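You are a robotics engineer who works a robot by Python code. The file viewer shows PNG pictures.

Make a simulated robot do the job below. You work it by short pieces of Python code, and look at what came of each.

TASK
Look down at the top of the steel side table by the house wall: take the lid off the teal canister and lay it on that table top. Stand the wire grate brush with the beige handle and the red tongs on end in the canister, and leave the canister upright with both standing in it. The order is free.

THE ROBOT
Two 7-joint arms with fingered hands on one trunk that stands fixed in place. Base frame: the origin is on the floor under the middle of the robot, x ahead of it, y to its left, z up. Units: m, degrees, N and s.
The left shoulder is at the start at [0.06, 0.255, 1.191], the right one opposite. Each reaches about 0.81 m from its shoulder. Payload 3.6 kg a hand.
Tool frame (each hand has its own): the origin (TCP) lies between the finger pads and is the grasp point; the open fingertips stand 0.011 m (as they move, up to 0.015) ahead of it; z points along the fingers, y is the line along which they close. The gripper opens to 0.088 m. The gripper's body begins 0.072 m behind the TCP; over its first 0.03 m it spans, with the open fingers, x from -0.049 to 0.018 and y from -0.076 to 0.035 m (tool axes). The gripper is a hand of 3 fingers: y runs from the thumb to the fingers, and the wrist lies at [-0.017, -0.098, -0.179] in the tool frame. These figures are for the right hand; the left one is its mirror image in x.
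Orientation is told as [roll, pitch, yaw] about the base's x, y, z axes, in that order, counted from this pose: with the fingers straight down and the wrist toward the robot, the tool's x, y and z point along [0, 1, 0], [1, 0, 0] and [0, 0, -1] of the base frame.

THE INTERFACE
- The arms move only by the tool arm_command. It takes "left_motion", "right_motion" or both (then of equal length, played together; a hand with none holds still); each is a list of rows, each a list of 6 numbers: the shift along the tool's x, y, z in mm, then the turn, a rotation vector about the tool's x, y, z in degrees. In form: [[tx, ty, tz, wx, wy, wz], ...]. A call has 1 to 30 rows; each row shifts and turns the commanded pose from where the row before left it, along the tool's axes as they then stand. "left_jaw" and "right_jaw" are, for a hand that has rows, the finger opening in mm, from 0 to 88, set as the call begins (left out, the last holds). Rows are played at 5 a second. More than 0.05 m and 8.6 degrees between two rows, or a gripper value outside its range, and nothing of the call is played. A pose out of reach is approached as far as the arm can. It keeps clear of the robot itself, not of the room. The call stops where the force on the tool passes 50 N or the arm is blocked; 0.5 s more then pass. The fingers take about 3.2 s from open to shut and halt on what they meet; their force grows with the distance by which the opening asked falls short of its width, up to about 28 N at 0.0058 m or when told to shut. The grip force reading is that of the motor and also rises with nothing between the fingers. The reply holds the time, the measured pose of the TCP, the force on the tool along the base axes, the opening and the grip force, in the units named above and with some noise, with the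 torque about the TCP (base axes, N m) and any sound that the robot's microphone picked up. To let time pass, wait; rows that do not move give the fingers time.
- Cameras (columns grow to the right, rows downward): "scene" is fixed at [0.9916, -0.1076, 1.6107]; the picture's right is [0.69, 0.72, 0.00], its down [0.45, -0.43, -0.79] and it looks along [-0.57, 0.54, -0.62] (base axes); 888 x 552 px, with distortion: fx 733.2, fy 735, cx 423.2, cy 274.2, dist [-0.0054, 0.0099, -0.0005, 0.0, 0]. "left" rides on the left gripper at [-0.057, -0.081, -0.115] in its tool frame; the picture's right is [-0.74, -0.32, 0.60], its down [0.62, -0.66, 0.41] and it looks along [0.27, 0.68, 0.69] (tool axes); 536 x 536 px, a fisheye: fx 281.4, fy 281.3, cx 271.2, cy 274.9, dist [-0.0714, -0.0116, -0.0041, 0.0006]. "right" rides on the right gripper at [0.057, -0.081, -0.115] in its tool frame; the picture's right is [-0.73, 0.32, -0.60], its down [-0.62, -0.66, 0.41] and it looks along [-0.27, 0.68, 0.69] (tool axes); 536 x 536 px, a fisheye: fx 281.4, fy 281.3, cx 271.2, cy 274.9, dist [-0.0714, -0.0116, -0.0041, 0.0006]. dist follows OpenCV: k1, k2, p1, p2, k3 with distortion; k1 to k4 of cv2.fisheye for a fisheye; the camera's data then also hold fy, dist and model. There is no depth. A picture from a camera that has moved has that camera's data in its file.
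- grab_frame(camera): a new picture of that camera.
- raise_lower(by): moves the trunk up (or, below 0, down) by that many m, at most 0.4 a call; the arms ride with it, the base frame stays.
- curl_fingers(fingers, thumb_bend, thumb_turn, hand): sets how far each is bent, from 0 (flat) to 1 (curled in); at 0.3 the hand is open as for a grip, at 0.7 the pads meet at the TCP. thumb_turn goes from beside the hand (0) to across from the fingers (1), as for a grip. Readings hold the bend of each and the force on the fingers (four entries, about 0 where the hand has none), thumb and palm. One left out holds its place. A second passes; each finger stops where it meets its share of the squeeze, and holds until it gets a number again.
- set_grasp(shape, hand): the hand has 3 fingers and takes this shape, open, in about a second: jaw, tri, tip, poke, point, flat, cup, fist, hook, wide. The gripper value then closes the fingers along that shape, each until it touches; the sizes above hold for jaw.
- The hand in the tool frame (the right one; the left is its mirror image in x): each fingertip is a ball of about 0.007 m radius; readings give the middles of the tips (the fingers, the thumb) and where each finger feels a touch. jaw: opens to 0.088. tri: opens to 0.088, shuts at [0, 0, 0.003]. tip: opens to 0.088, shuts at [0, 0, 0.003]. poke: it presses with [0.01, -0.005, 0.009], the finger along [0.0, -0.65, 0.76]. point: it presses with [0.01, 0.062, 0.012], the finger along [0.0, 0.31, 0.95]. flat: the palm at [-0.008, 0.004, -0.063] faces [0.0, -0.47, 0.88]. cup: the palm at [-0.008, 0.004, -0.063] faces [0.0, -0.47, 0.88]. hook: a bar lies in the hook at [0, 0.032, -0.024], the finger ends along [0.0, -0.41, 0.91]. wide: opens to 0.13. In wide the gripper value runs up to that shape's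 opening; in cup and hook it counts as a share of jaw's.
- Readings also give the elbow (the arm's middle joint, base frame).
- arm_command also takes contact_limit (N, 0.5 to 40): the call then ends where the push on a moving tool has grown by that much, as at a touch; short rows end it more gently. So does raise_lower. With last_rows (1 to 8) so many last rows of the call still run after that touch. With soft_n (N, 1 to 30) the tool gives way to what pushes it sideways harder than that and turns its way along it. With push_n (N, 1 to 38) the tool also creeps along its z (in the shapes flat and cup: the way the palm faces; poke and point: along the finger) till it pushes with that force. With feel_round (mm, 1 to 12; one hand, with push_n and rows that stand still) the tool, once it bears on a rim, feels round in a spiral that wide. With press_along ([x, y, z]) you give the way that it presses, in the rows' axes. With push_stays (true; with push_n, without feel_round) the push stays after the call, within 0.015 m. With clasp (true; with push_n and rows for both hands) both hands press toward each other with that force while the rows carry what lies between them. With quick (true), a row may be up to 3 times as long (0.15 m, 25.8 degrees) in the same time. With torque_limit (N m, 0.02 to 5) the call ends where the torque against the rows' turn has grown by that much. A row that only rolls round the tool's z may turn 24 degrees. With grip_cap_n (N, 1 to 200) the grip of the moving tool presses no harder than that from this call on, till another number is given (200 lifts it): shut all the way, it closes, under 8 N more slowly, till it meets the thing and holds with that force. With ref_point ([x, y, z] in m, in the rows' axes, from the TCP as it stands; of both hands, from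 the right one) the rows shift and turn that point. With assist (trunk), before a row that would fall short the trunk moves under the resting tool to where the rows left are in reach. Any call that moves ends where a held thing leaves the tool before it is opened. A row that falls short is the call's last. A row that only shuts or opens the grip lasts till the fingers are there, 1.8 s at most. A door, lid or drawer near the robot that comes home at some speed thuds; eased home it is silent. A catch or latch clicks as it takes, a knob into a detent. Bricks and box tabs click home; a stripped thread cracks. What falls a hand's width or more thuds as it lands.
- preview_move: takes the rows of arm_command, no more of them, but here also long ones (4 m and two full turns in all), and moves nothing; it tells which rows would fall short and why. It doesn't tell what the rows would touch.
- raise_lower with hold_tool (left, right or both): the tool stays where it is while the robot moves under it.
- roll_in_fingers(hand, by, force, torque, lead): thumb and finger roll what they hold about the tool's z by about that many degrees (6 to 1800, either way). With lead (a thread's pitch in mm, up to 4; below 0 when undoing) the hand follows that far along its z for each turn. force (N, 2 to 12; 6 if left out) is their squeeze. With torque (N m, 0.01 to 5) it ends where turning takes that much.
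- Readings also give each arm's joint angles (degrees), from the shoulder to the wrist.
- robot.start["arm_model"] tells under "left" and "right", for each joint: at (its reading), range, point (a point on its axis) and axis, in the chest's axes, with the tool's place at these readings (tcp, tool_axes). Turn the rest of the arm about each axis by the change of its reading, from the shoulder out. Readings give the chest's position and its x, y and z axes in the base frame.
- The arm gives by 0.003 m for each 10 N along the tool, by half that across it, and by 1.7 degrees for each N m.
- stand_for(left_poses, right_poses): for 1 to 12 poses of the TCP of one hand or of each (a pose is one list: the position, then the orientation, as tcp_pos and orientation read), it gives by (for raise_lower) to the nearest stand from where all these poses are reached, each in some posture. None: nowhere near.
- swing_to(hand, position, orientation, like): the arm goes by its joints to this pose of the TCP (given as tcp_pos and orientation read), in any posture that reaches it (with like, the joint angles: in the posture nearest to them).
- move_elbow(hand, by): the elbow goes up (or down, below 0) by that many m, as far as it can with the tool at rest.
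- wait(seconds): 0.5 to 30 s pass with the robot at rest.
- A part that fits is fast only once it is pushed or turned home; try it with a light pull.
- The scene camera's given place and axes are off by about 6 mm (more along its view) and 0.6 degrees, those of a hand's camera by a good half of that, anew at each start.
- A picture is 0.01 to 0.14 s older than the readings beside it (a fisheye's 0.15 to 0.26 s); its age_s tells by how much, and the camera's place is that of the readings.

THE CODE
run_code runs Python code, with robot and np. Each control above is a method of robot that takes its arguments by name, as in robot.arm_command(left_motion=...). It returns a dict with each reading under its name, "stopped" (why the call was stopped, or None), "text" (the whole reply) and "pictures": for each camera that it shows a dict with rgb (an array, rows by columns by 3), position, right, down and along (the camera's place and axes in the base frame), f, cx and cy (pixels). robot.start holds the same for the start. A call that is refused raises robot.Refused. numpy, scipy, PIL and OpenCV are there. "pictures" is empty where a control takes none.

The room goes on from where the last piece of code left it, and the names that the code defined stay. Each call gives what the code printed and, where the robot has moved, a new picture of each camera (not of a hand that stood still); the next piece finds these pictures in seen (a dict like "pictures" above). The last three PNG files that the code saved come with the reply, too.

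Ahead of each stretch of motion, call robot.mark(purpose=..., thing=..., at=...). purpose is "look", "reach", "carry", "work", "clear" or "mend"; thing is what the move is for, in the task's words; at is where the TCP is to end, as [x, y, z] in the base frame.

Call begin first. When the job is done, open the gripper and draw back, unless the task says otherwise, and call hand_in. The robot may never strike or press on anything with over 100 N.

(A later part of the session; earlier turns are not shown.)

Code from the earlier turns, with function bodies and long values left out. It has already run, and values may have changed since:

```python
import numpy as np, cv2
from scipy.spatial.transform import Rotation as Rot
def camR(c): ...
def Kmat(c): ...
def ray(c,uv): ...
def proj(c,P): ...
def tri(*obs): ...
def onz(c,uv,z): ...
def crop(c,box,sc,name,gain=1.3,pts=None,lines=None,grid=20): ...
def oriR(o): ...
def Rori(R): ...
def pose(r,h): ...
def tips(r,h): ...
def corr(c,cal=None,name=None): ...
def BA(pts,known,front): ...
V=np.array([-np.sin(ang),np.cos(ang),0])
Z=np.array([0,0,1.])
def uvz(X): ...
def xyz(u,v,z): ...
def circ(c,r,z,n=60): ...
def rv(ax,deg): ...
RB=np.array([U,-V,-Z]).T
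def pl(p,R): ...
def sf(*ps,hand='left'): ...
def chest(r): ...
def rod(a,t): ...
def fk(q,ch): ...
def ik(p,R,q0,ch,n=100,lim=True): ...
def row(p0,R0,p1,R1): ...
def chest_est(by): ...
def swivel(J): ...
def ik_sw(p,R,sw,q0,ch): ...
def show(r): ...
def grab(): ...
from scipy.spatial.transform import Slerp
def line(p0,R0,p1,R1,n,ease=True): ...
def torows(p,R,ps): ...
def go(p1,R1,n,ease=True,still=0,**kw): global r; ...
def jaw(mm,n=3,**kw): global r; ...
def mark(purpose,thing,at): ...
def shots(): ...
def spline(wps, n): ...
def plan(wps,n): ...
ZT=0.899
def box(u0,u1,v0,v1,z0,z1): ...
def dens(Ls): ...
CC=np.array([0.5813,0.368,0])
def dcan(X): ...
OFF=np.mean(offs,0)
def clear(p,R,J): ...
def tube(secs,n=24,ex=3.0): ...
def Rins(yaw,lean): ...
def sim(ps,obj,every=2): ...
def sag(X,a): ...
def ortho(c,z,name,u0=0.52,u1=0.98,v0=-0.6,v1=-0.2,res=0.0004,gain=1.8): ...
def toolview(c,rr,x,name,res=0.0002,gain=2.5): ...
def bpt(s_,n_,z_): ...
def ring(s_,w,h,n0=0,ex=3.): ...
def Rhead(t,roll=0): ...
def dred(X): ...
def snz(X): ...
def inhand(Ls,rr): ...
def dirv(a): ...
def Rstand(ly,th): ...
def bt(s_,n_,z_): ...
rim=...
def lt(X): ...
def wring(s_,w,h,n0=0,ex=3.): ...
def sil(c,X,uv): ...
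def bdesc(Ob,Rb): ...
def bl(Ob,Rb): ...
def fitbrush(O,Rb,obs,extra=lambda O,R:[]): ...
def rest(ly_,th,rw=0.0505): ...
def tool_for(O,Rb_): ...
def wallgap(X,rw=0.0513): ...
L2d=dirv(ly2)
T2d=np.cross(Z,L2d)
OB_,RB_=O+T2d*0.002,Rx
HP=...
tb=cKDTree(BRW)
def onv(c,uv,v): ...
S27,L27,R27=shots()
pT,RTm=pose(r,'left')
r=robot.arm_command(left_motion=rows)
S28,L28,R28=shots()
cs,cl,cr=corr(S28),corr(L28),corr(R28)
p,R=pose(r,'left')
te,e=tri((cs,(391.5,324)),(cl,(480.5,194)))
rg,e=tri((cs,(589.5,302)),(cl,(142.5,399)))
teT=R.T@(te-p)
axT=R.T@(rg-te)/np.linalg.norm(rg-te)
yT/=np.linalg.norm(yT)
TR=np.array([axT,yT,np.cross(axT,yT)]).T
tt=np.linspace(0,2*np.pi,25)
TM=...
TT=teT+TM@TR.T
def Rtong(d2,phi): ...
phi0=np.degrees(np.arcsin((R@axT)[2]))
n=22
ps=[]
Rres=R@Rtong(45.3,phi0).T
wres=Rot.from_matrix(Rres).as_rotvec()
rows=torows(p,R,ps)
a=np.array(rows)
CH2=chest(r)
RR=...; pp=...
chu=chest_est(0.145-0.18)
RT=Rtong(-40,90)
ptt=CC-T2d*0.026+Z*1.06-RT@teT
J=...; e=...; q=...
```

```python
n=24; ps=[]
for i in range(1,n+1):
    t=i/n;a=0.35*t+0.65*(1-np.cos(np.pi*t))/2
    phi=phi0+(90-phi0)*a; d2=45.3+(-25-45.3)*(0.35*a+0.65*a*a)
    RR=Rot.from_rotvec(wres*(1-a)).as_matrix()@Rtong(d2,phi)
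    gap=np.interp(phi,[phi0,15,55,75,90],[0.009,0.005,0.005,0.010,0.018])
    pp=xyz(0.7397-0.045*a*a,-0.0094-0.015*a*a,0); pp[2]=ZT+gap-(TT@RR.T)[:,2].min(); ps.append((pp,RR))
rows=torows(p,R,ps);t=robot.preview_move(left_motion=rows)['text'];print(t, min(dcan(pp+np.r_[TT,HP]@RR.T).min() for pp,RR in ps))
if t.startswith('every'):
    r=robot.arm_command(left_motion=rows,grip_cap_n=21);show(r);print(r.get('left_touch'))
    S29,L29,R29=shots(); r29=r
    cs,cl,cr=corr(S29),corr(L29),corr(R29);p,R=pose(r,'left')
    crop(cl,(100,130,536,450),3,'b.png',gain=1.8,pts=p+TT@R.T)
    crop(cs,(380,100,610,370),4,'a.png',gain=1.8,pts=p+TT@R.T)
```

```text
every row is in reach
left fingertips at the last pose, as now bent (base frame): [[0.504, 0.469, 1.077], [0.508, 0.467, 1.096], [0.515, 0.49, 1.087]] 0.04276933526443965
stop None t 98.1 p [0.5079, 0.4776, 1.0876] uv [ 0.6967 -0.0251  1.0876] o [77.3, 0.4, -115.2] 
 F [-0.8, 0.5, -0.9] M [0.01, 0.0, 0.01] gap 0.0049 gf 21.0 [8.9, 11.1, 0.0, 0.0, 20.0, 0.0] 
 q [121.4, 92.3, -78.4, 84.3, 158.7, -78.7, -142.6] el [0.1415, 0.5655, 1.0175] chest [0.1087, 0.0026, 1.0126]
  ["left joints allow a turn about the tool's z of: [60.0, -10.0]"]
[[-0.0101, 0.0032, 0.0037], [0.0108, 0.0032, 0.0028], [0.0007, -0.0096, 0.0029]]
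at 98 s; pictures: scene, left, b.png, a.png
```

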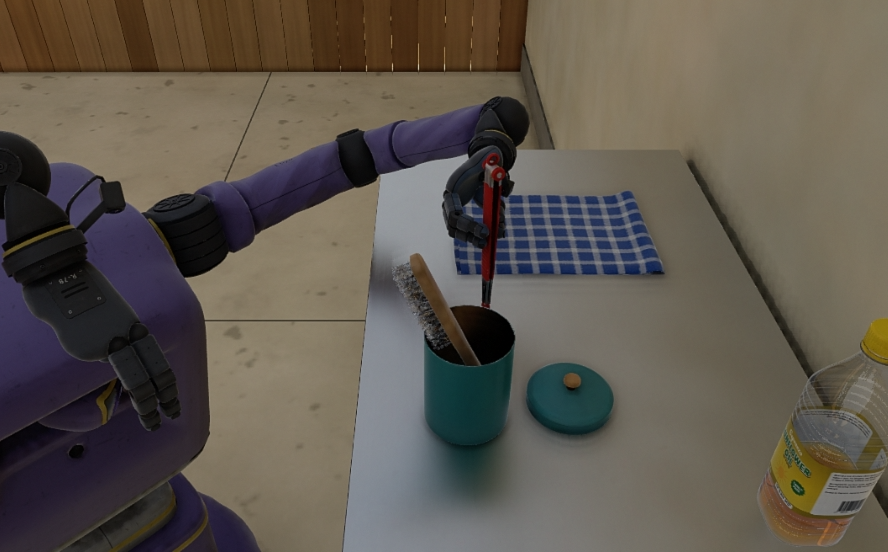

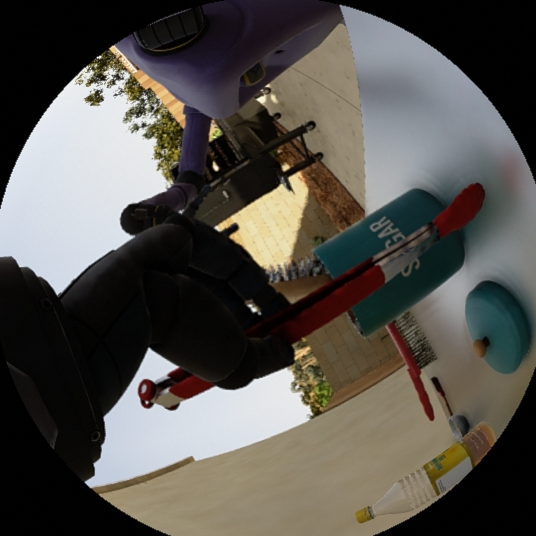

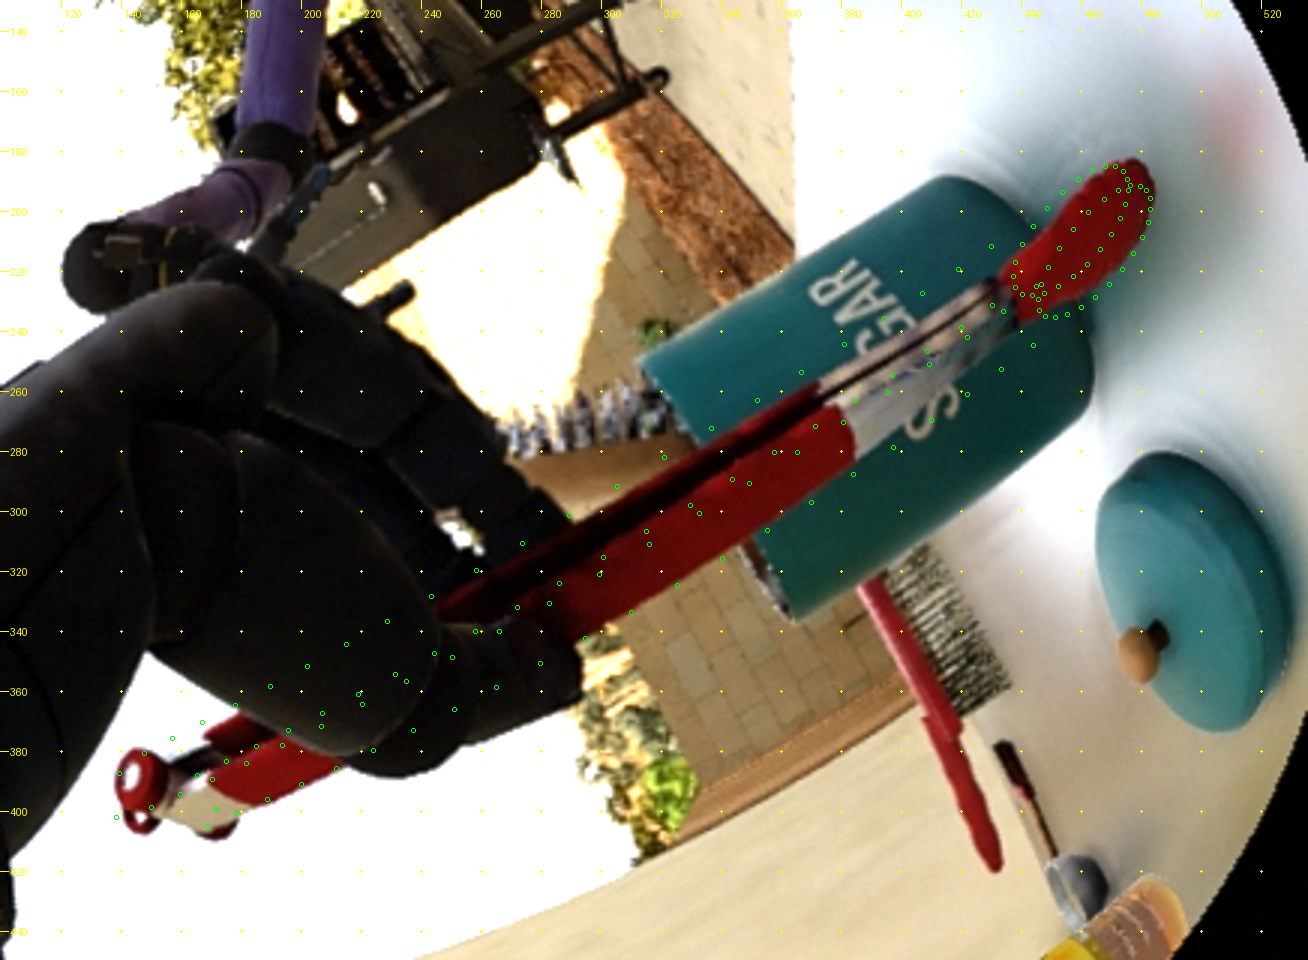

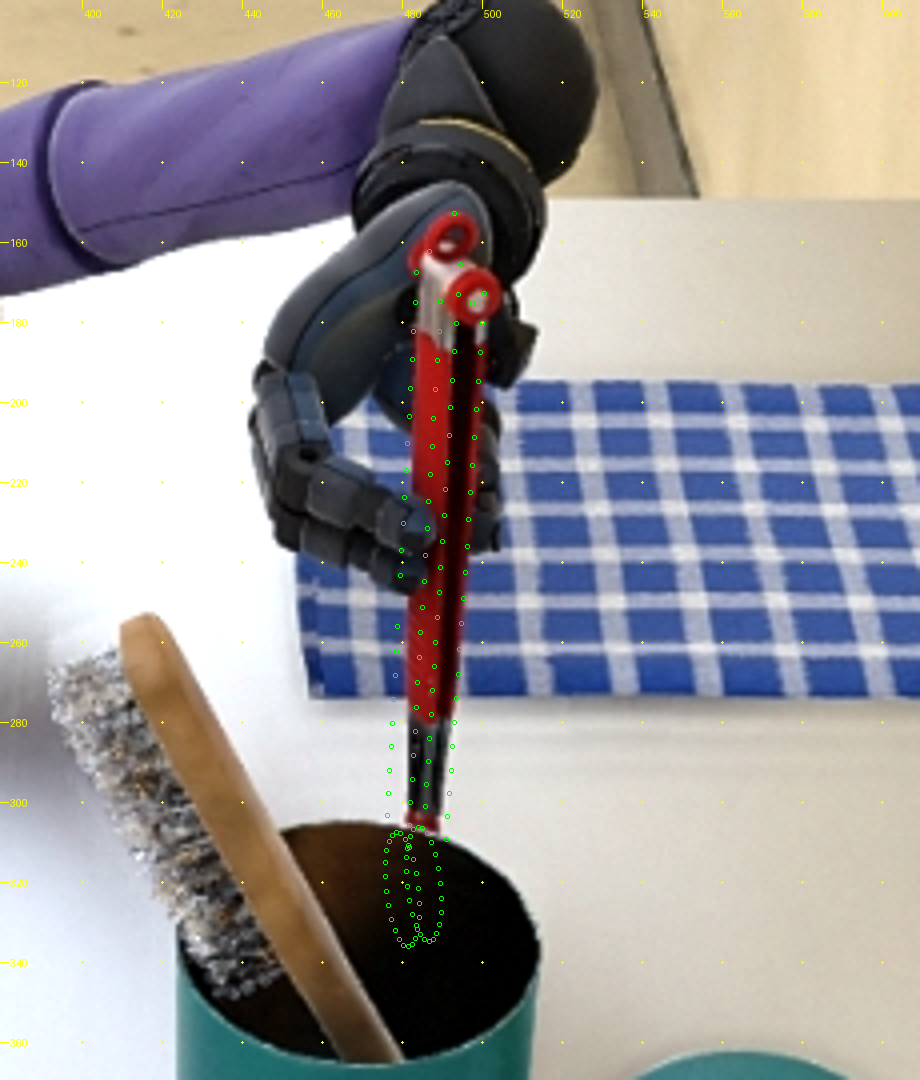

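```python
p,R=pose(r,'left')
sj,e=tri((cs,(485.2,303.5)),(cl,(434.5,229.5)));print(uvz(sj),e,(R.T@(sj-p)-teT)@TR)
gj,e=tri((cs,(486.7,279.5)),(cl,(378.5,270)));print(uvz(gj),e,(R.T@(gj-p)-teT)@TR)
rg,e=tri((cs,(492.3,158)),(cl,(146.5,400)));print(uvz(rg),e,(R.T@(rg-p)-teT)@TR)
for d2 in [-30,-38,-45]:
    RT=Rtong(d2,90); ptt=CC-T2d*0.025+Z*1.06-RT@teT
    ps,rows,ok=plan([(p+Z*0.09-V*0.006,R),(p+Z*0.142-V*0.045,R),(ptt,RT)],16)
    allp=ps+line(ptt,RT,ptt-Z*0.16,RT,8)+line(ptt-Z*0.16,RT,ptt-Z*0.16-RT[:,2]*0.08,RT,4)
    print(d2,robot.preview_move(left_motion=torows(p,R,allp))['text'].split('\n')[0])
    sim(allp,TT,4)
    print([round(wallgap(pp+TT@RR.T,0.0495)*1000) for pp,RR in allp[:24]],[round(tb.query(pp+TT@RR.T)[0].min()*1000) for pp,RR in allp[12:24]])
```

```text
[ 0.6994 -0.0249  0.9709] [array([-0.7, -0.1]), array([1. , 1.3])] [ 0.0535 -0.0017 -0.0017]
[ 0.6992 -0.0288  1.0152] [array([-0.6, -0.1]), array([0.8, 1.1])] [ 0.0979 -0.0002  0.0019]
[ 0.6972 -0.0346  1.1982] [array([ 0.4, -0.1]), array([-0.1, -0.6])] [0.2808 0.0036 0.007 ]
max step 22.43218461467095 1.126543881774701 every row is in reach
-30 every row is in reach
[ 0.697 -0.026  1.13 ] [ 125.   88.  -75.   79.  156.  -82. -137.] 0.0 sw -28 elz 1.029 [282. 199. 227. 164.] obj 61 61
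[ 0.697 -0.038  1.198] [ 132.   78.  -70.   69.  150.  -87. -127.] 0.0 sw -38 elz 1.057 [297. 235. 243. 201.] obj 51 129
[ 0.691 -0.09   1.23 ] [ 134.   69.  -70.   65.  147.  -85. -124.] 0.0 sw -38 elz 1.081 [270. 231. 221. 205.] obj 27 161
[ 0.669 -0.127  1.23 ] [ 133.   67.  -70.   68.  149.  -82. -124.] 0.0001 sw -35 elz 1.084 [246. 215. 192. 197.] obj 25 161
[ 0.669 -0.127  1.15 ] [ 122.   76.  -72.   81.  154.  -74. -133.] 0.0 sw -25 elz 1.045 [209. 142. 138. 121.] obj -42 81
[ 0.669 -0.127  1.07 ] [ 112.   83.  -76.   90.  159.  -67. -145.] 0.0002 sw -15 elz 1.023 [162.  80. 113.  57.] obj -44 1
[ 0.649 -0.052  1.088] [ 115.   93.  -73.   93.  161.  -75. -142.] 0.0 sw -19 elz 1.018 [233. 152. 185. 135.] obj 34 19
[62, 62, 62, 61, 60, 58, 56, 51, 45, 40, 33, 27, 25, 26, 30, 33, 25, 14, 9, 9, 9, 9, 9, 9] [49, 38, 28, 22, 18, 13, 7, 6, 7, 8, 7, 8]
max step 22.94621666607861 2.81758781210289 every row is in reach
-38 every row is in reach
[ 0.697 -0.026  1.133] [ 125.   87.  -75.   78.  155.  -83. -136.] 0.0 sw -28 elz 1.03 [283. 200. 227. 165.] obj 61 63
[ 0.697 -0.042  1.204] [ 133.   77.  -70.   68.  149.  -88. -126.] 0.0 sw -38 elz 1.061 [296. 237. 243. 204.] obj 49 135
[ 0.69  -0.094  1.23 ] [ 134.   68.  -70.   63.  148.  -87. -125.] 0.0 sw -38 elz 1.084 [264. 229. 217. 204.] obj 26 161
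[ 0.669 -0.127  1.23 ] [ 132.   62.  -69.   58.  153.  -92. -129.] 0.0001 sw -35 elz 1.093 [234. 214. 192. 197.] obj 25 161
[ 0.669 -0.127  1.15 ] [ 121.   72.  -70.   73.  157.  -84. -137.] 0.0 sw -26 elz 1.049 [205. 142. 137. 121.] obj -41 81
[ 0.669 -0.127  1.07 ] [ 110.   78.  -73.   81.  161.  -78. -148.] 0.0002 sw -16 elz 1.024 [161.  80. 112.  58.] obj -43 1
[ 0.66  -0.05   1.088] [ 112.   87.  -71.   83.  164.  -86. -146.] 0.0 sw -20 elz 1.022 [233. 151. 184. 136.] obj 35 19
[62, 62, 62, 61, 60, 58, 55, 49, 43, 37, 30, 26, 25, 27, 30, 33, 25, 14, 9, 9, 9, 9, 9, 9] [45, 35, 27, 21, 17, 12, 5, 7, 7, 8, 7, 8]
max step 25.545066844759585 4.0744768313702435 every row is in reach
-45 every row is in reach
[ 0.697 -0.027  1.136] [ 125.   87.  -74.   78.  155.  -83. -136.] 0.0 sw -28 elz 1.03 [284. 202. 228. 166.] obj 61 66
[ 0.697 -0.048  1.212] [ 134.   75.  -70.   67.  148.  -88. -126.] 0.0 sw -39 elz 1.066 [294. 240. 242. 207.] obj 46 143
[ 0.688 -0.099  1.23 ] [ 134.   66.  -70.   60.  150.  -90. -127.] 0.0 sw -37 elz 1.088 [257. 227. 214. 203.] obj 25 161
[ 0.67  -0.127  1.23 ] [ 132.   56.  -69.   47.  155. -102. -133.] 0.0 sw -36 elz 1.104 [219. 214. 191. 197.] obj 25 161
[ 0.67  -0.127  1.15 ] [ 120.   67.  -69.   64.  159.  -93. -140.] 0.0 sw -27 elz 1.054 [198. 141. 136. 121.] obj -40 81
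[ 0.67  -0.127  1.07 ] [ 109.   74.  -71.   74.  162.  -88. -151.] 0.0002 sw -17 elz 1.024 [160.  79. 111.  58.] obj -42 1
[ 0.67  -0.049  1.088] [ 111.   81.  -69.   72.  164.  -97. -149.] 0.0002 sw -21 elz 1.025 [232. 151. 183. 136.] obj 35 19
[62, 62, 62, 61, 59, 58, 53, 46, 40, 33, 27, 25, 25, 28, 31, 33, 25, 15, 9, 9, 9, 9, 9, 9] [42, 32, 25, 21, 17, 11, 4, 7, 7, 8, 8, 8]
at 98 s; pictures: scene
```

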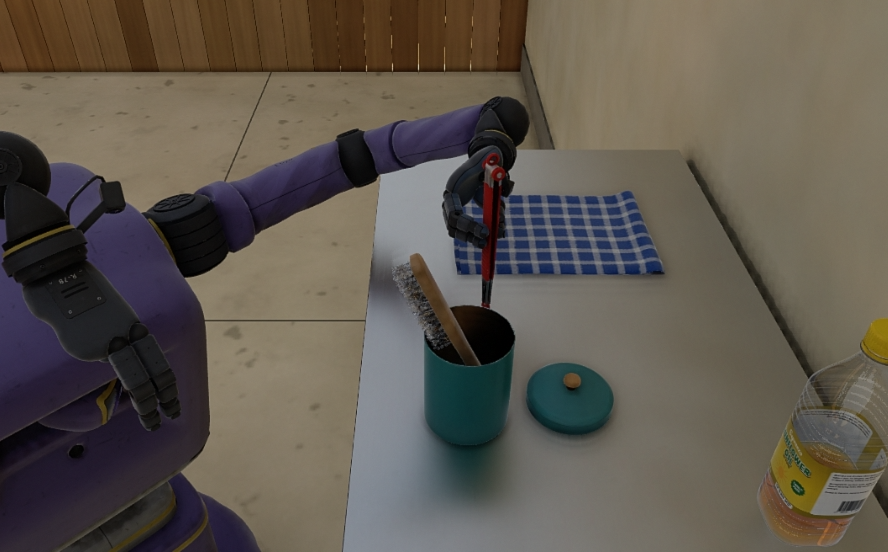

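```python
teT=teT+TR@[-0.001,-0.0025,-0.0025]; axT=TR@[1,0.02,0.033];axT/=np.linalg.norm(axT)
yT=np.array([0,1.,0]);yT-=axT*(axT@yT);yT/=np.linalg.norm(yT); TR=np.array([axT,yT,np.cross(axT,yT)]).T
TM=np.r_[np.concatenate([np.c_[0.023+0.023*np.cos(tt),np.full(25,y),0.015*np.sin(tt)] for y in (-0.002,0.002)]),[[x,y*np.interp(x,[0.05,0.17],[0.5,1]),z*np.interp(x,[0.05,0.1],[0.6,1])] for x in np.linspace(0.05,0.26,22) for y in (-0.007,0.007) for z in (-0.0085,0.0085)],[[0.262,0,0.016],[0.262,0,-0.016],[0.283,0,0]]]
TT=teT+TM@TR.T
RT=Rtong(-40,90); ptt=CC-T2d*0.0255-L2d*0.001+Z*1.058-RT@teT
ps,rows,ok=plan([(p+Z*0.09-V*0.006,R),(p+Z*0.142-V*0.045,Slerp([0,1],Rot.from_matrix([R,RT]))(0.55).as_matrix()),(ptt,RT)],18)
if ok:
    mark('carry','red tongs',ptt-Z*0.158)
    r=robot.arm_command(left_motion=rows);show(r);print(r.get('left_touch'))
    S30,L30,R30=shots(); r30=r
    cs,cl,cr=corr(S30),corr(L30),corr(R30);p,R=pose(r,'left');print(uvz(ptt))
    crop(cl,(300,100,536,350),5,'b.png',gain=1.8,pts=p+TT@R.T,lines=rim+bl(OB_,RB_))
    crop(cs,(380,180,540,380),6,'a.png',gain=1.8,pts=p+TT@R.T,lines=rim)
    crop(cr,(10,50,120,170),8,'c.png',gain=2.2,lines=rim+bl(OB_,RB_),pts=p+TT@R.T)
```

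```text
max step 18.667399275255207 2.5441130297327095 every row is in reach
stop None t 102.2 p [0.5594, 0.39, 1.2293] uv [ 0.6707 -0.1233  1.2293] o [79.0, -0.8, -130.0] 
 F [0.7, -0.3, -1.6] M [-0.05, -0.02, 0.01] gap 0.0048 gf 21.1 [9.5, 10.2, 0.0, 0.0, 19.8, 0.0] 
 q [124.5, 60.2, -55.7, 57.8, 148.9, -94.2, -126.1] el [0.2857, 0.5132, 1.0781] chest [0.1109, 0.002, 1.0128]
  ["left joints allow a turn about the tool's z of: [60.0, -100.0]"]
[[-0.0103, 0.0035, 0.0029], [0.0093, 0.0028, 0.0028], [-0.0007, -0.0101, 0.0032]]
[ 0.6712 -0.1234  1.2292]
at 102 s; pictures: scene, left, b.png, a.png, c.png
```

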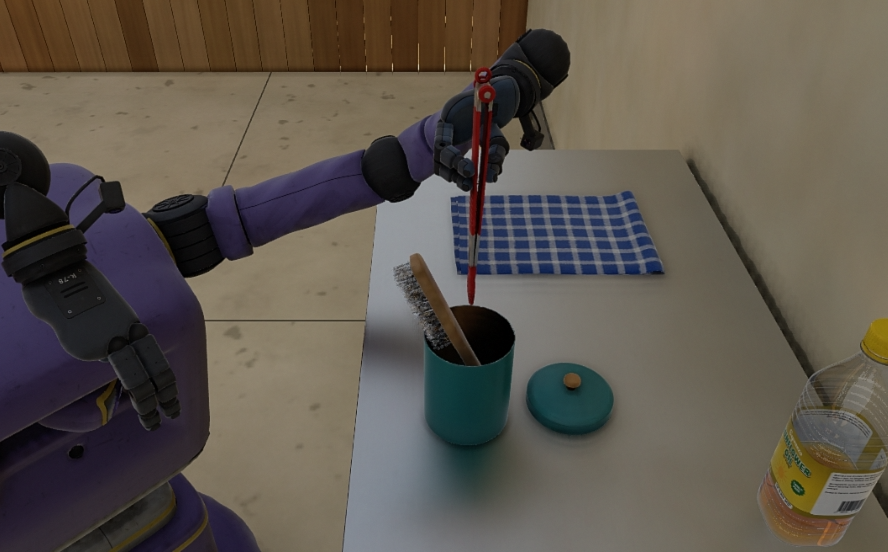

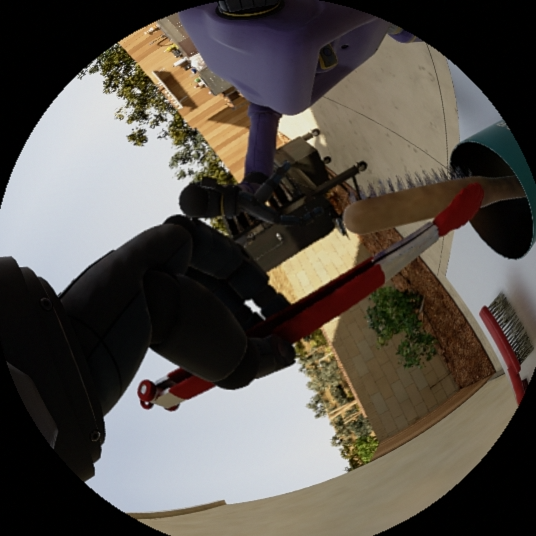

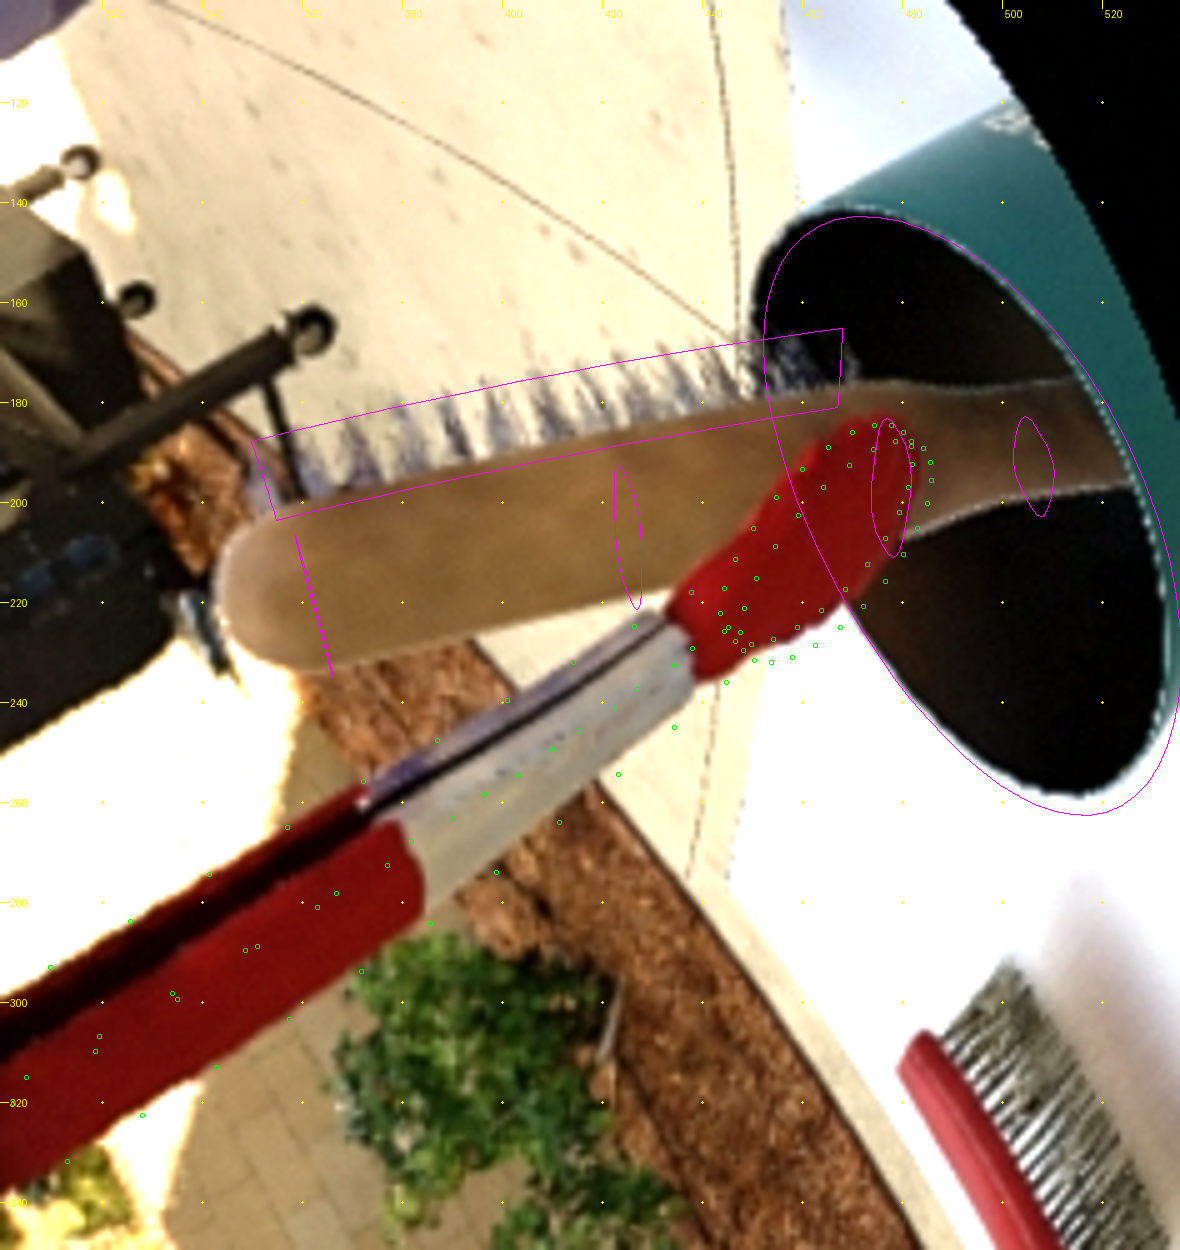

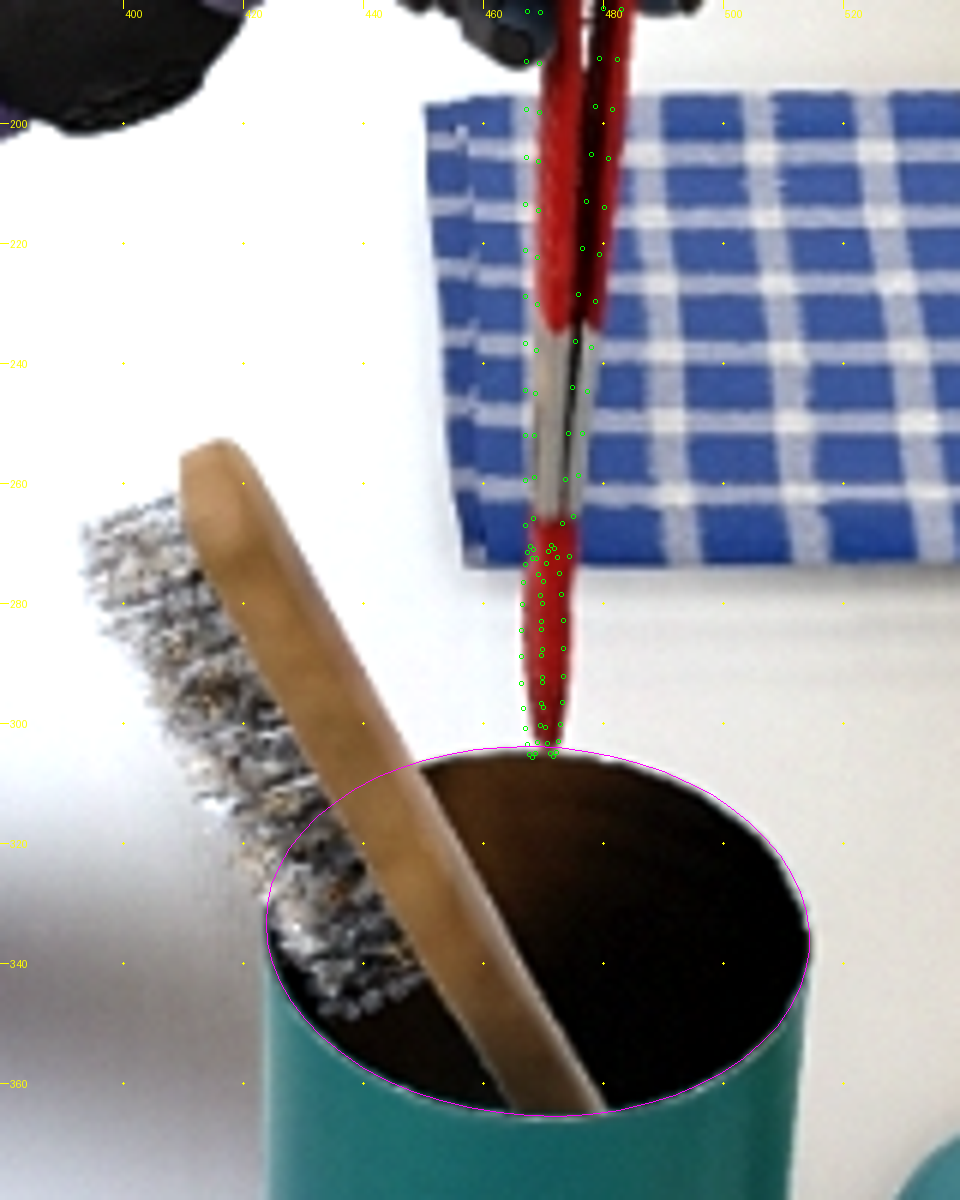

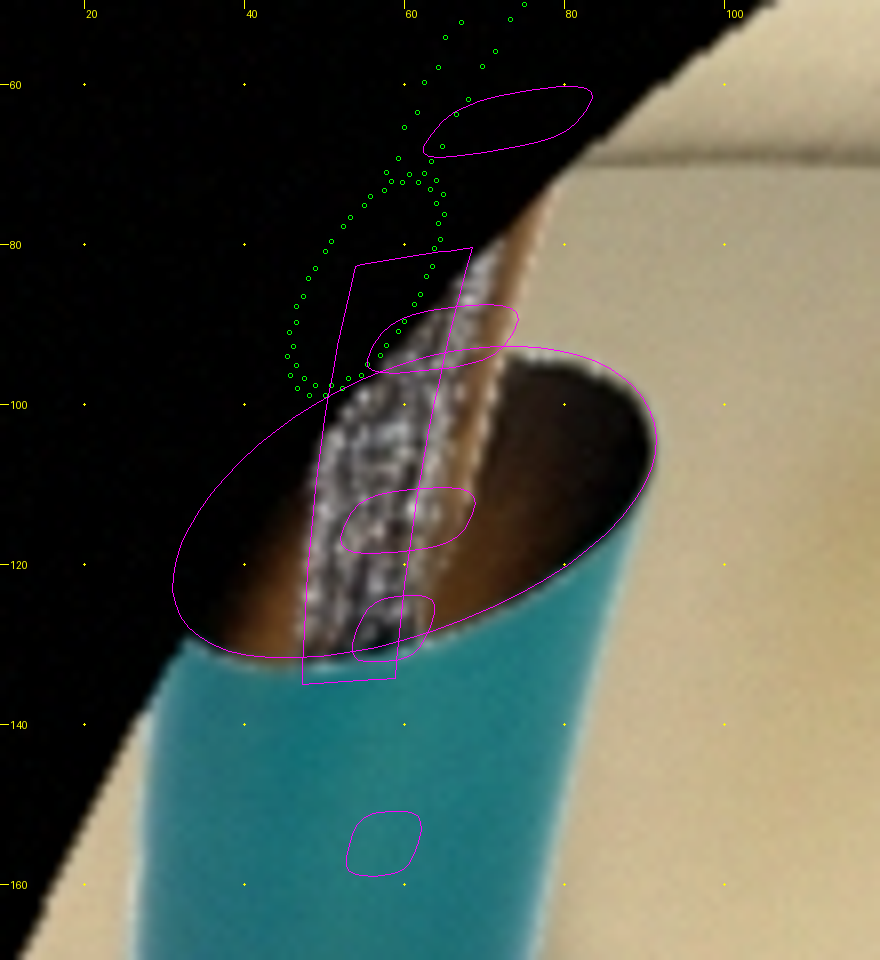

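```python
ps=line(p,R,p-Z*0.138,R,14); rows=torows(p,R,ps)
sim(ps+[(p-Z*0.158,R)],HP,3); print([round(tb.query(pp+HP@RR.T)[0].min()*1000) for pp,RR in ps+[(p-Z*0.158,R)]])
t=robot.preview_move(left_motion=rows)['text'];print(t)
if t.startswith('every'):
    r=robot.arm_command(left_motion=rows);show(r)
    if r['stopped'] is None and np.linalg.norm(np.array(r['left_force'])-[0,0,-1.2])<2.5:
        r=robot.arm_command(left_motion=[list(R.T@(-Z*d))+[0,0,0] for d in [4,4,3,3,2,2,1.5,1.5,1.5,1.5,1.5]],contact_limit=2);show(r)
S31,L31,R31=shots(); r31=r
cs,cl,cr=corr(S31),corr(L31),corr(R31);p,R=pose(r,'left');print(uvz(p+R@teT))
crop(cs,(380,180,560,450),5,'a.png',gain=1.8,lines=rim)
crop(cr,(10,50,120,170),8,'c.png',gain=2.2,lines=rim+bl(OB_,RB_),pts=p+TT@R.T)
```

```text
[ 0.671 -0.123  1.209] [ 120.   63.  -56.   61.  151.  -93. -129.] 0.0002 sw -41 elz 1.064 [219. 193. 173. 175.] obj 155 274
[ 0.671 -0.123  1.174] [ 114.   68.  -56.   68.  153.  -89. -133.] 0.0 sw -35 elz 1.044 [210. 161. 149. 142.] obj 120 238
[ 0.671 -0.123  1.134] [ 107.   72.  -56.   73.  156.  -86. -138.] 0.0 sw -30 elz 1.027 [194. 127. 128. 106.] obj 80 198
[ 0.671 -0.123  1.103] [ 102.   75.  -57.   77.  158.  -83. -143.] 0.0001 sw -25 elz 1.017 [178. 103. 118.  81.] obj 49 167
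[ 0.671 -0.123  1.071] [  97.   77.  -58.   80.  161.  -81. -148.] 0.0 sw -20 elz 1.01 [163.  81. 114.  60.] obj 17 136
[63, 57, 49, 41, 33, 28, 24, 21, 18, 15, 13, 12, 12, 10, 7]
every row is in reach
left fingertips at the last pose, as now bent (base frame): [[0.556, 0.382, 1.08], [0.559, 0.38, 1.1], [0.571, 0.4, 1.09]]
stop None t 105.4 p [0.5602, 0.3892, 1.0906] uv [ 0.6707 -0.1244  1.0906] o [78.9, -0.8, -129.9] 
 F [1.0, 0.1, -0.9] M [-0.01, 0.01, 0.01] gap 0.0049 gf 20.9 [10.0, 10.6, 0.0, 0.0, 20.6, 0.1] 
 q [86.3, 71.6, -35.7, 78.9, 151.4, -84.4, -138.1] el [0.2414, 0.544, 0.9887] chest [0.1116, 0.002, 1.0131]
  ["left joints allow a turn about the tool's z of: [70.0, -130.0]"]
stop stopped in row 7 (left hand): the force on the tool changed by as much as was asked; the commanded pose now lies on the row's line, as far along as the tool got t 107.4 p [0.5596, 0.3894, 1.0755] uv [ 0.6704 -0.1239  1.0755] o [78.9, -0.8, -130.0] 
 F [-1.2, 0.0, -0.2] M [-0.01, 0.0, -0.01] gap 0.0049 gf 21.0 [10.3, 10.4, 0.1, 0.0, 20.7, 0.1] 
 q [77.6, 69.8, -26.2, 80.1, 148.2, -85.1, -137.6] el [0.2402, 0.5428, 0.9747] chest [0.1112, 0.0019, 1.0136]
  ["left joints allow a turn about the tool's z of: [70.0, -130.0]", "stopped in row 7 (left hand): the force on the tool changed by as much as was asked; the commanded pose now lies on the row's line, as far along as the tool got"]
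[ 0.6705 -0.1287  0.9043]
at 107 s; pictures: scene, left, a.png, c.png
```

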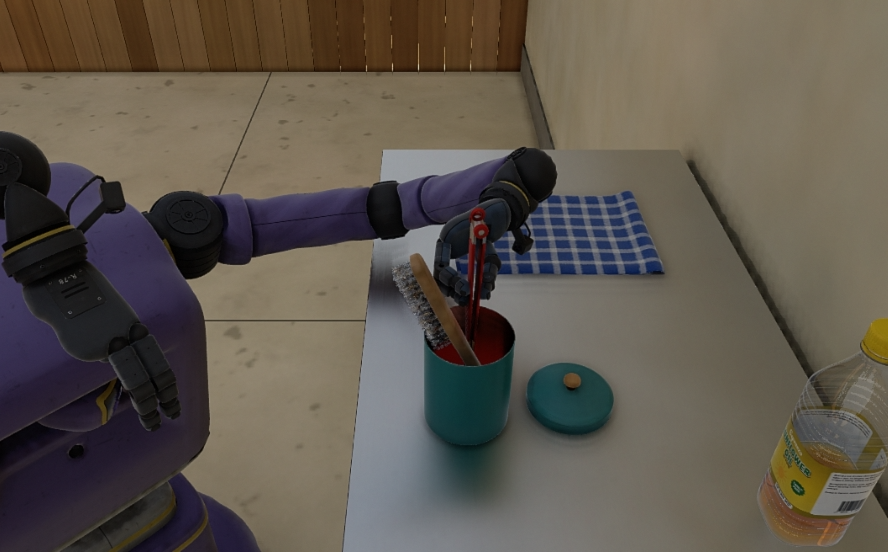

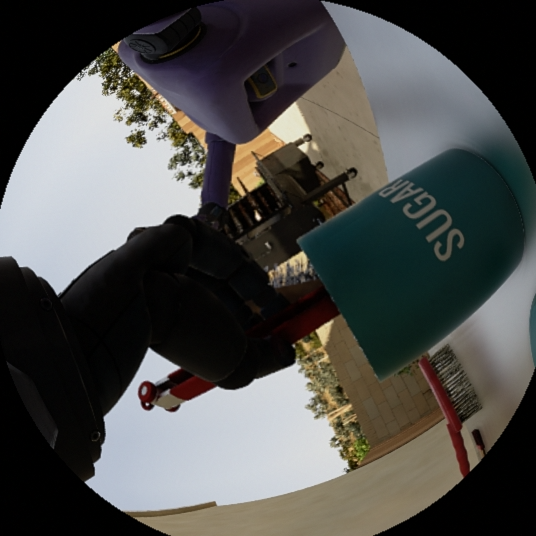

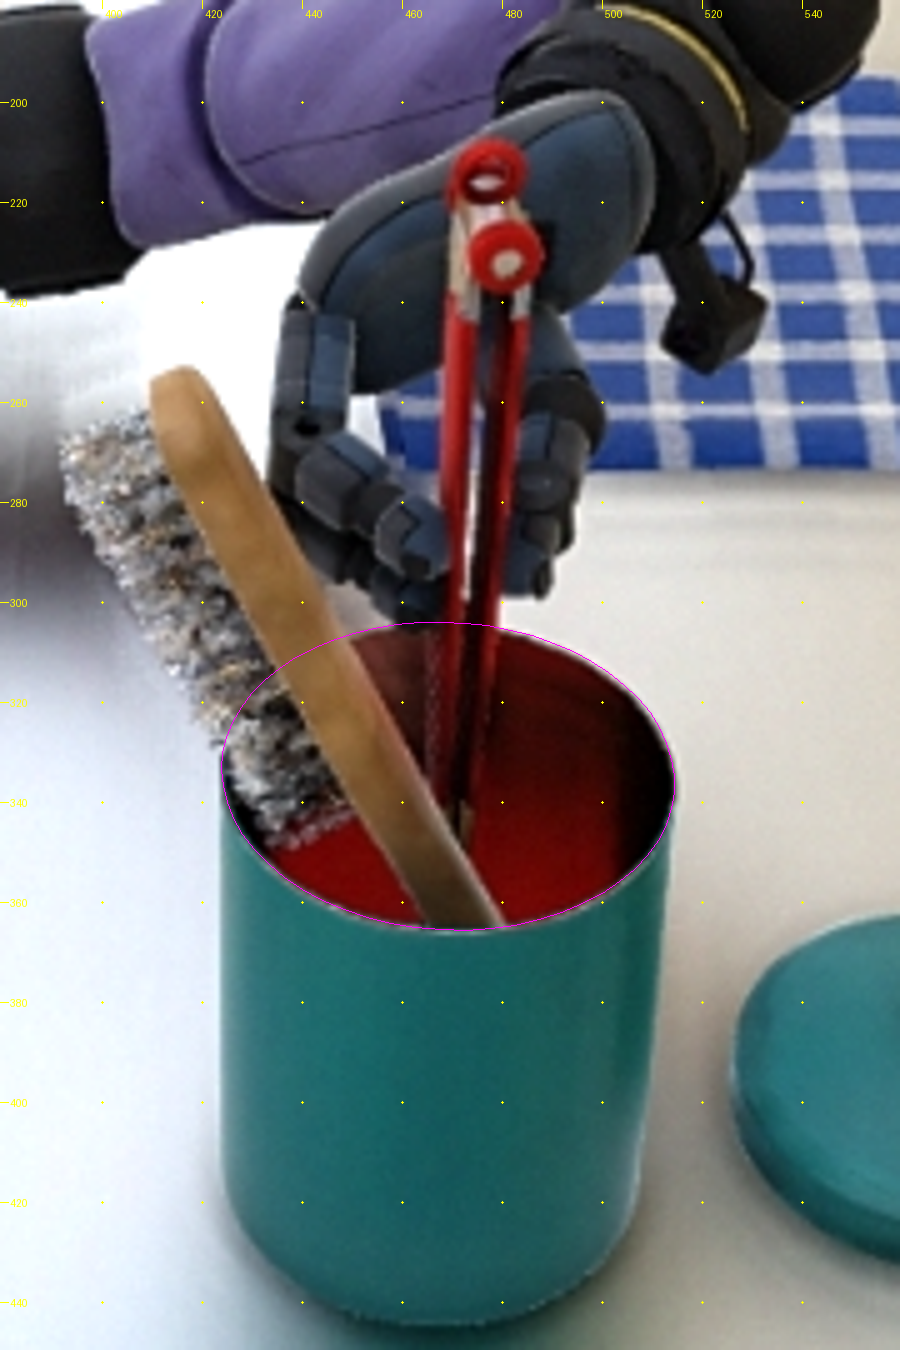

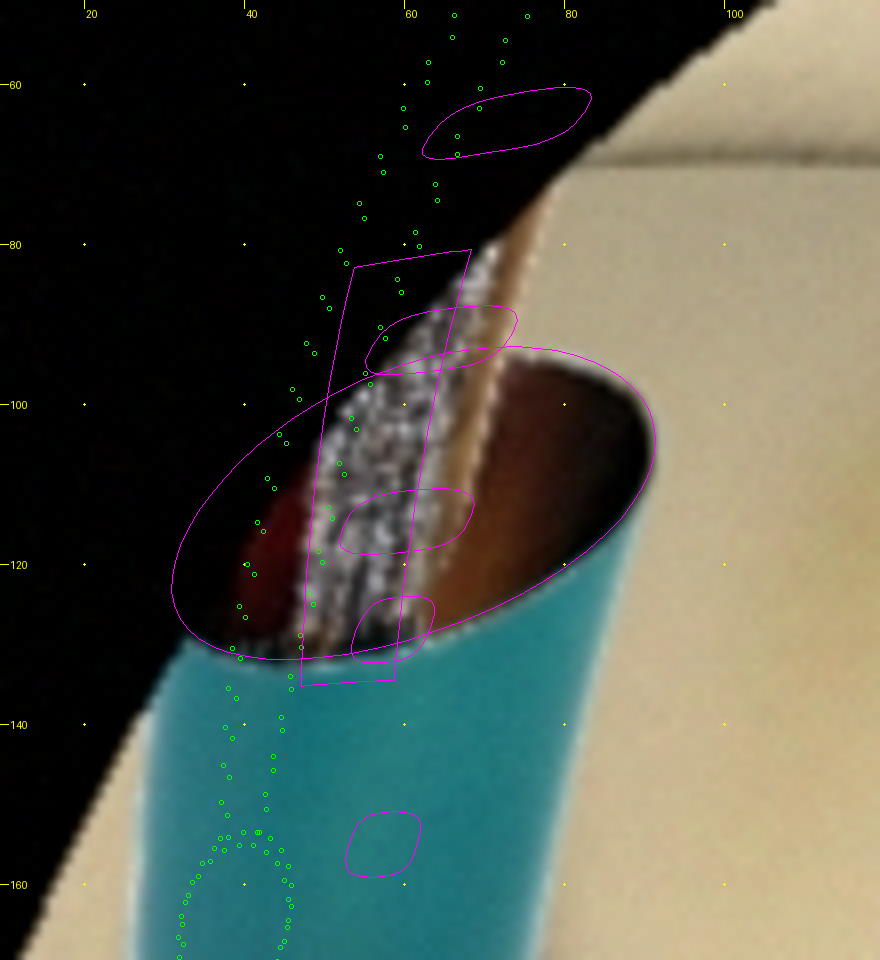

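```python
pend=p+V*0.12+Z*0.09
mark('clear','red tongs',pend)
jaw(54,n=10);print(r.get('left_touch'))
S32,L32,R32=shots(); r32=r
cs,cl,cr=corr(S32),corr(L32),corr(R32)
crop(cs,(380,180,560,450),5,'a.png',gain=1.8,lines=rim,pts=tips(r,'left'))
crop(cl,(100,180,440,460),4,'b.png',gain=3,pts=tips(r,'left'))
```

```text
stop None t 110.7 p [0.5595, 0.3895, 1.0756] uv [ 0.6704 -0.1237  1.0756] o [78.9, -0.8, -130.0] 
 F [-0.4, 0.4, -0.5] M [0.0, -0.03, 0.01] gap 0.0554 gf 0.1 [0.1, 0.1, 0.1, 0.1, 0.1, 0.0] 
 q [77.6, 69.8, -26.2, 80.1, 148.2, -85.1, -137.6] el [0.2402, 0.5428, 0.9747] chest [0.1103, 0.0018, 1.0129]
  ["left joints allow a turn about the tool's z of: [70.0, -130.0]"]
[[-0.0096, 0.0343, 0.0041], [0.0096, 0.0336, 0.0039], [0.0004, -0.035, 0.0023]]
None
at 111 s; pictures: scene, left, a.png, b.png
```

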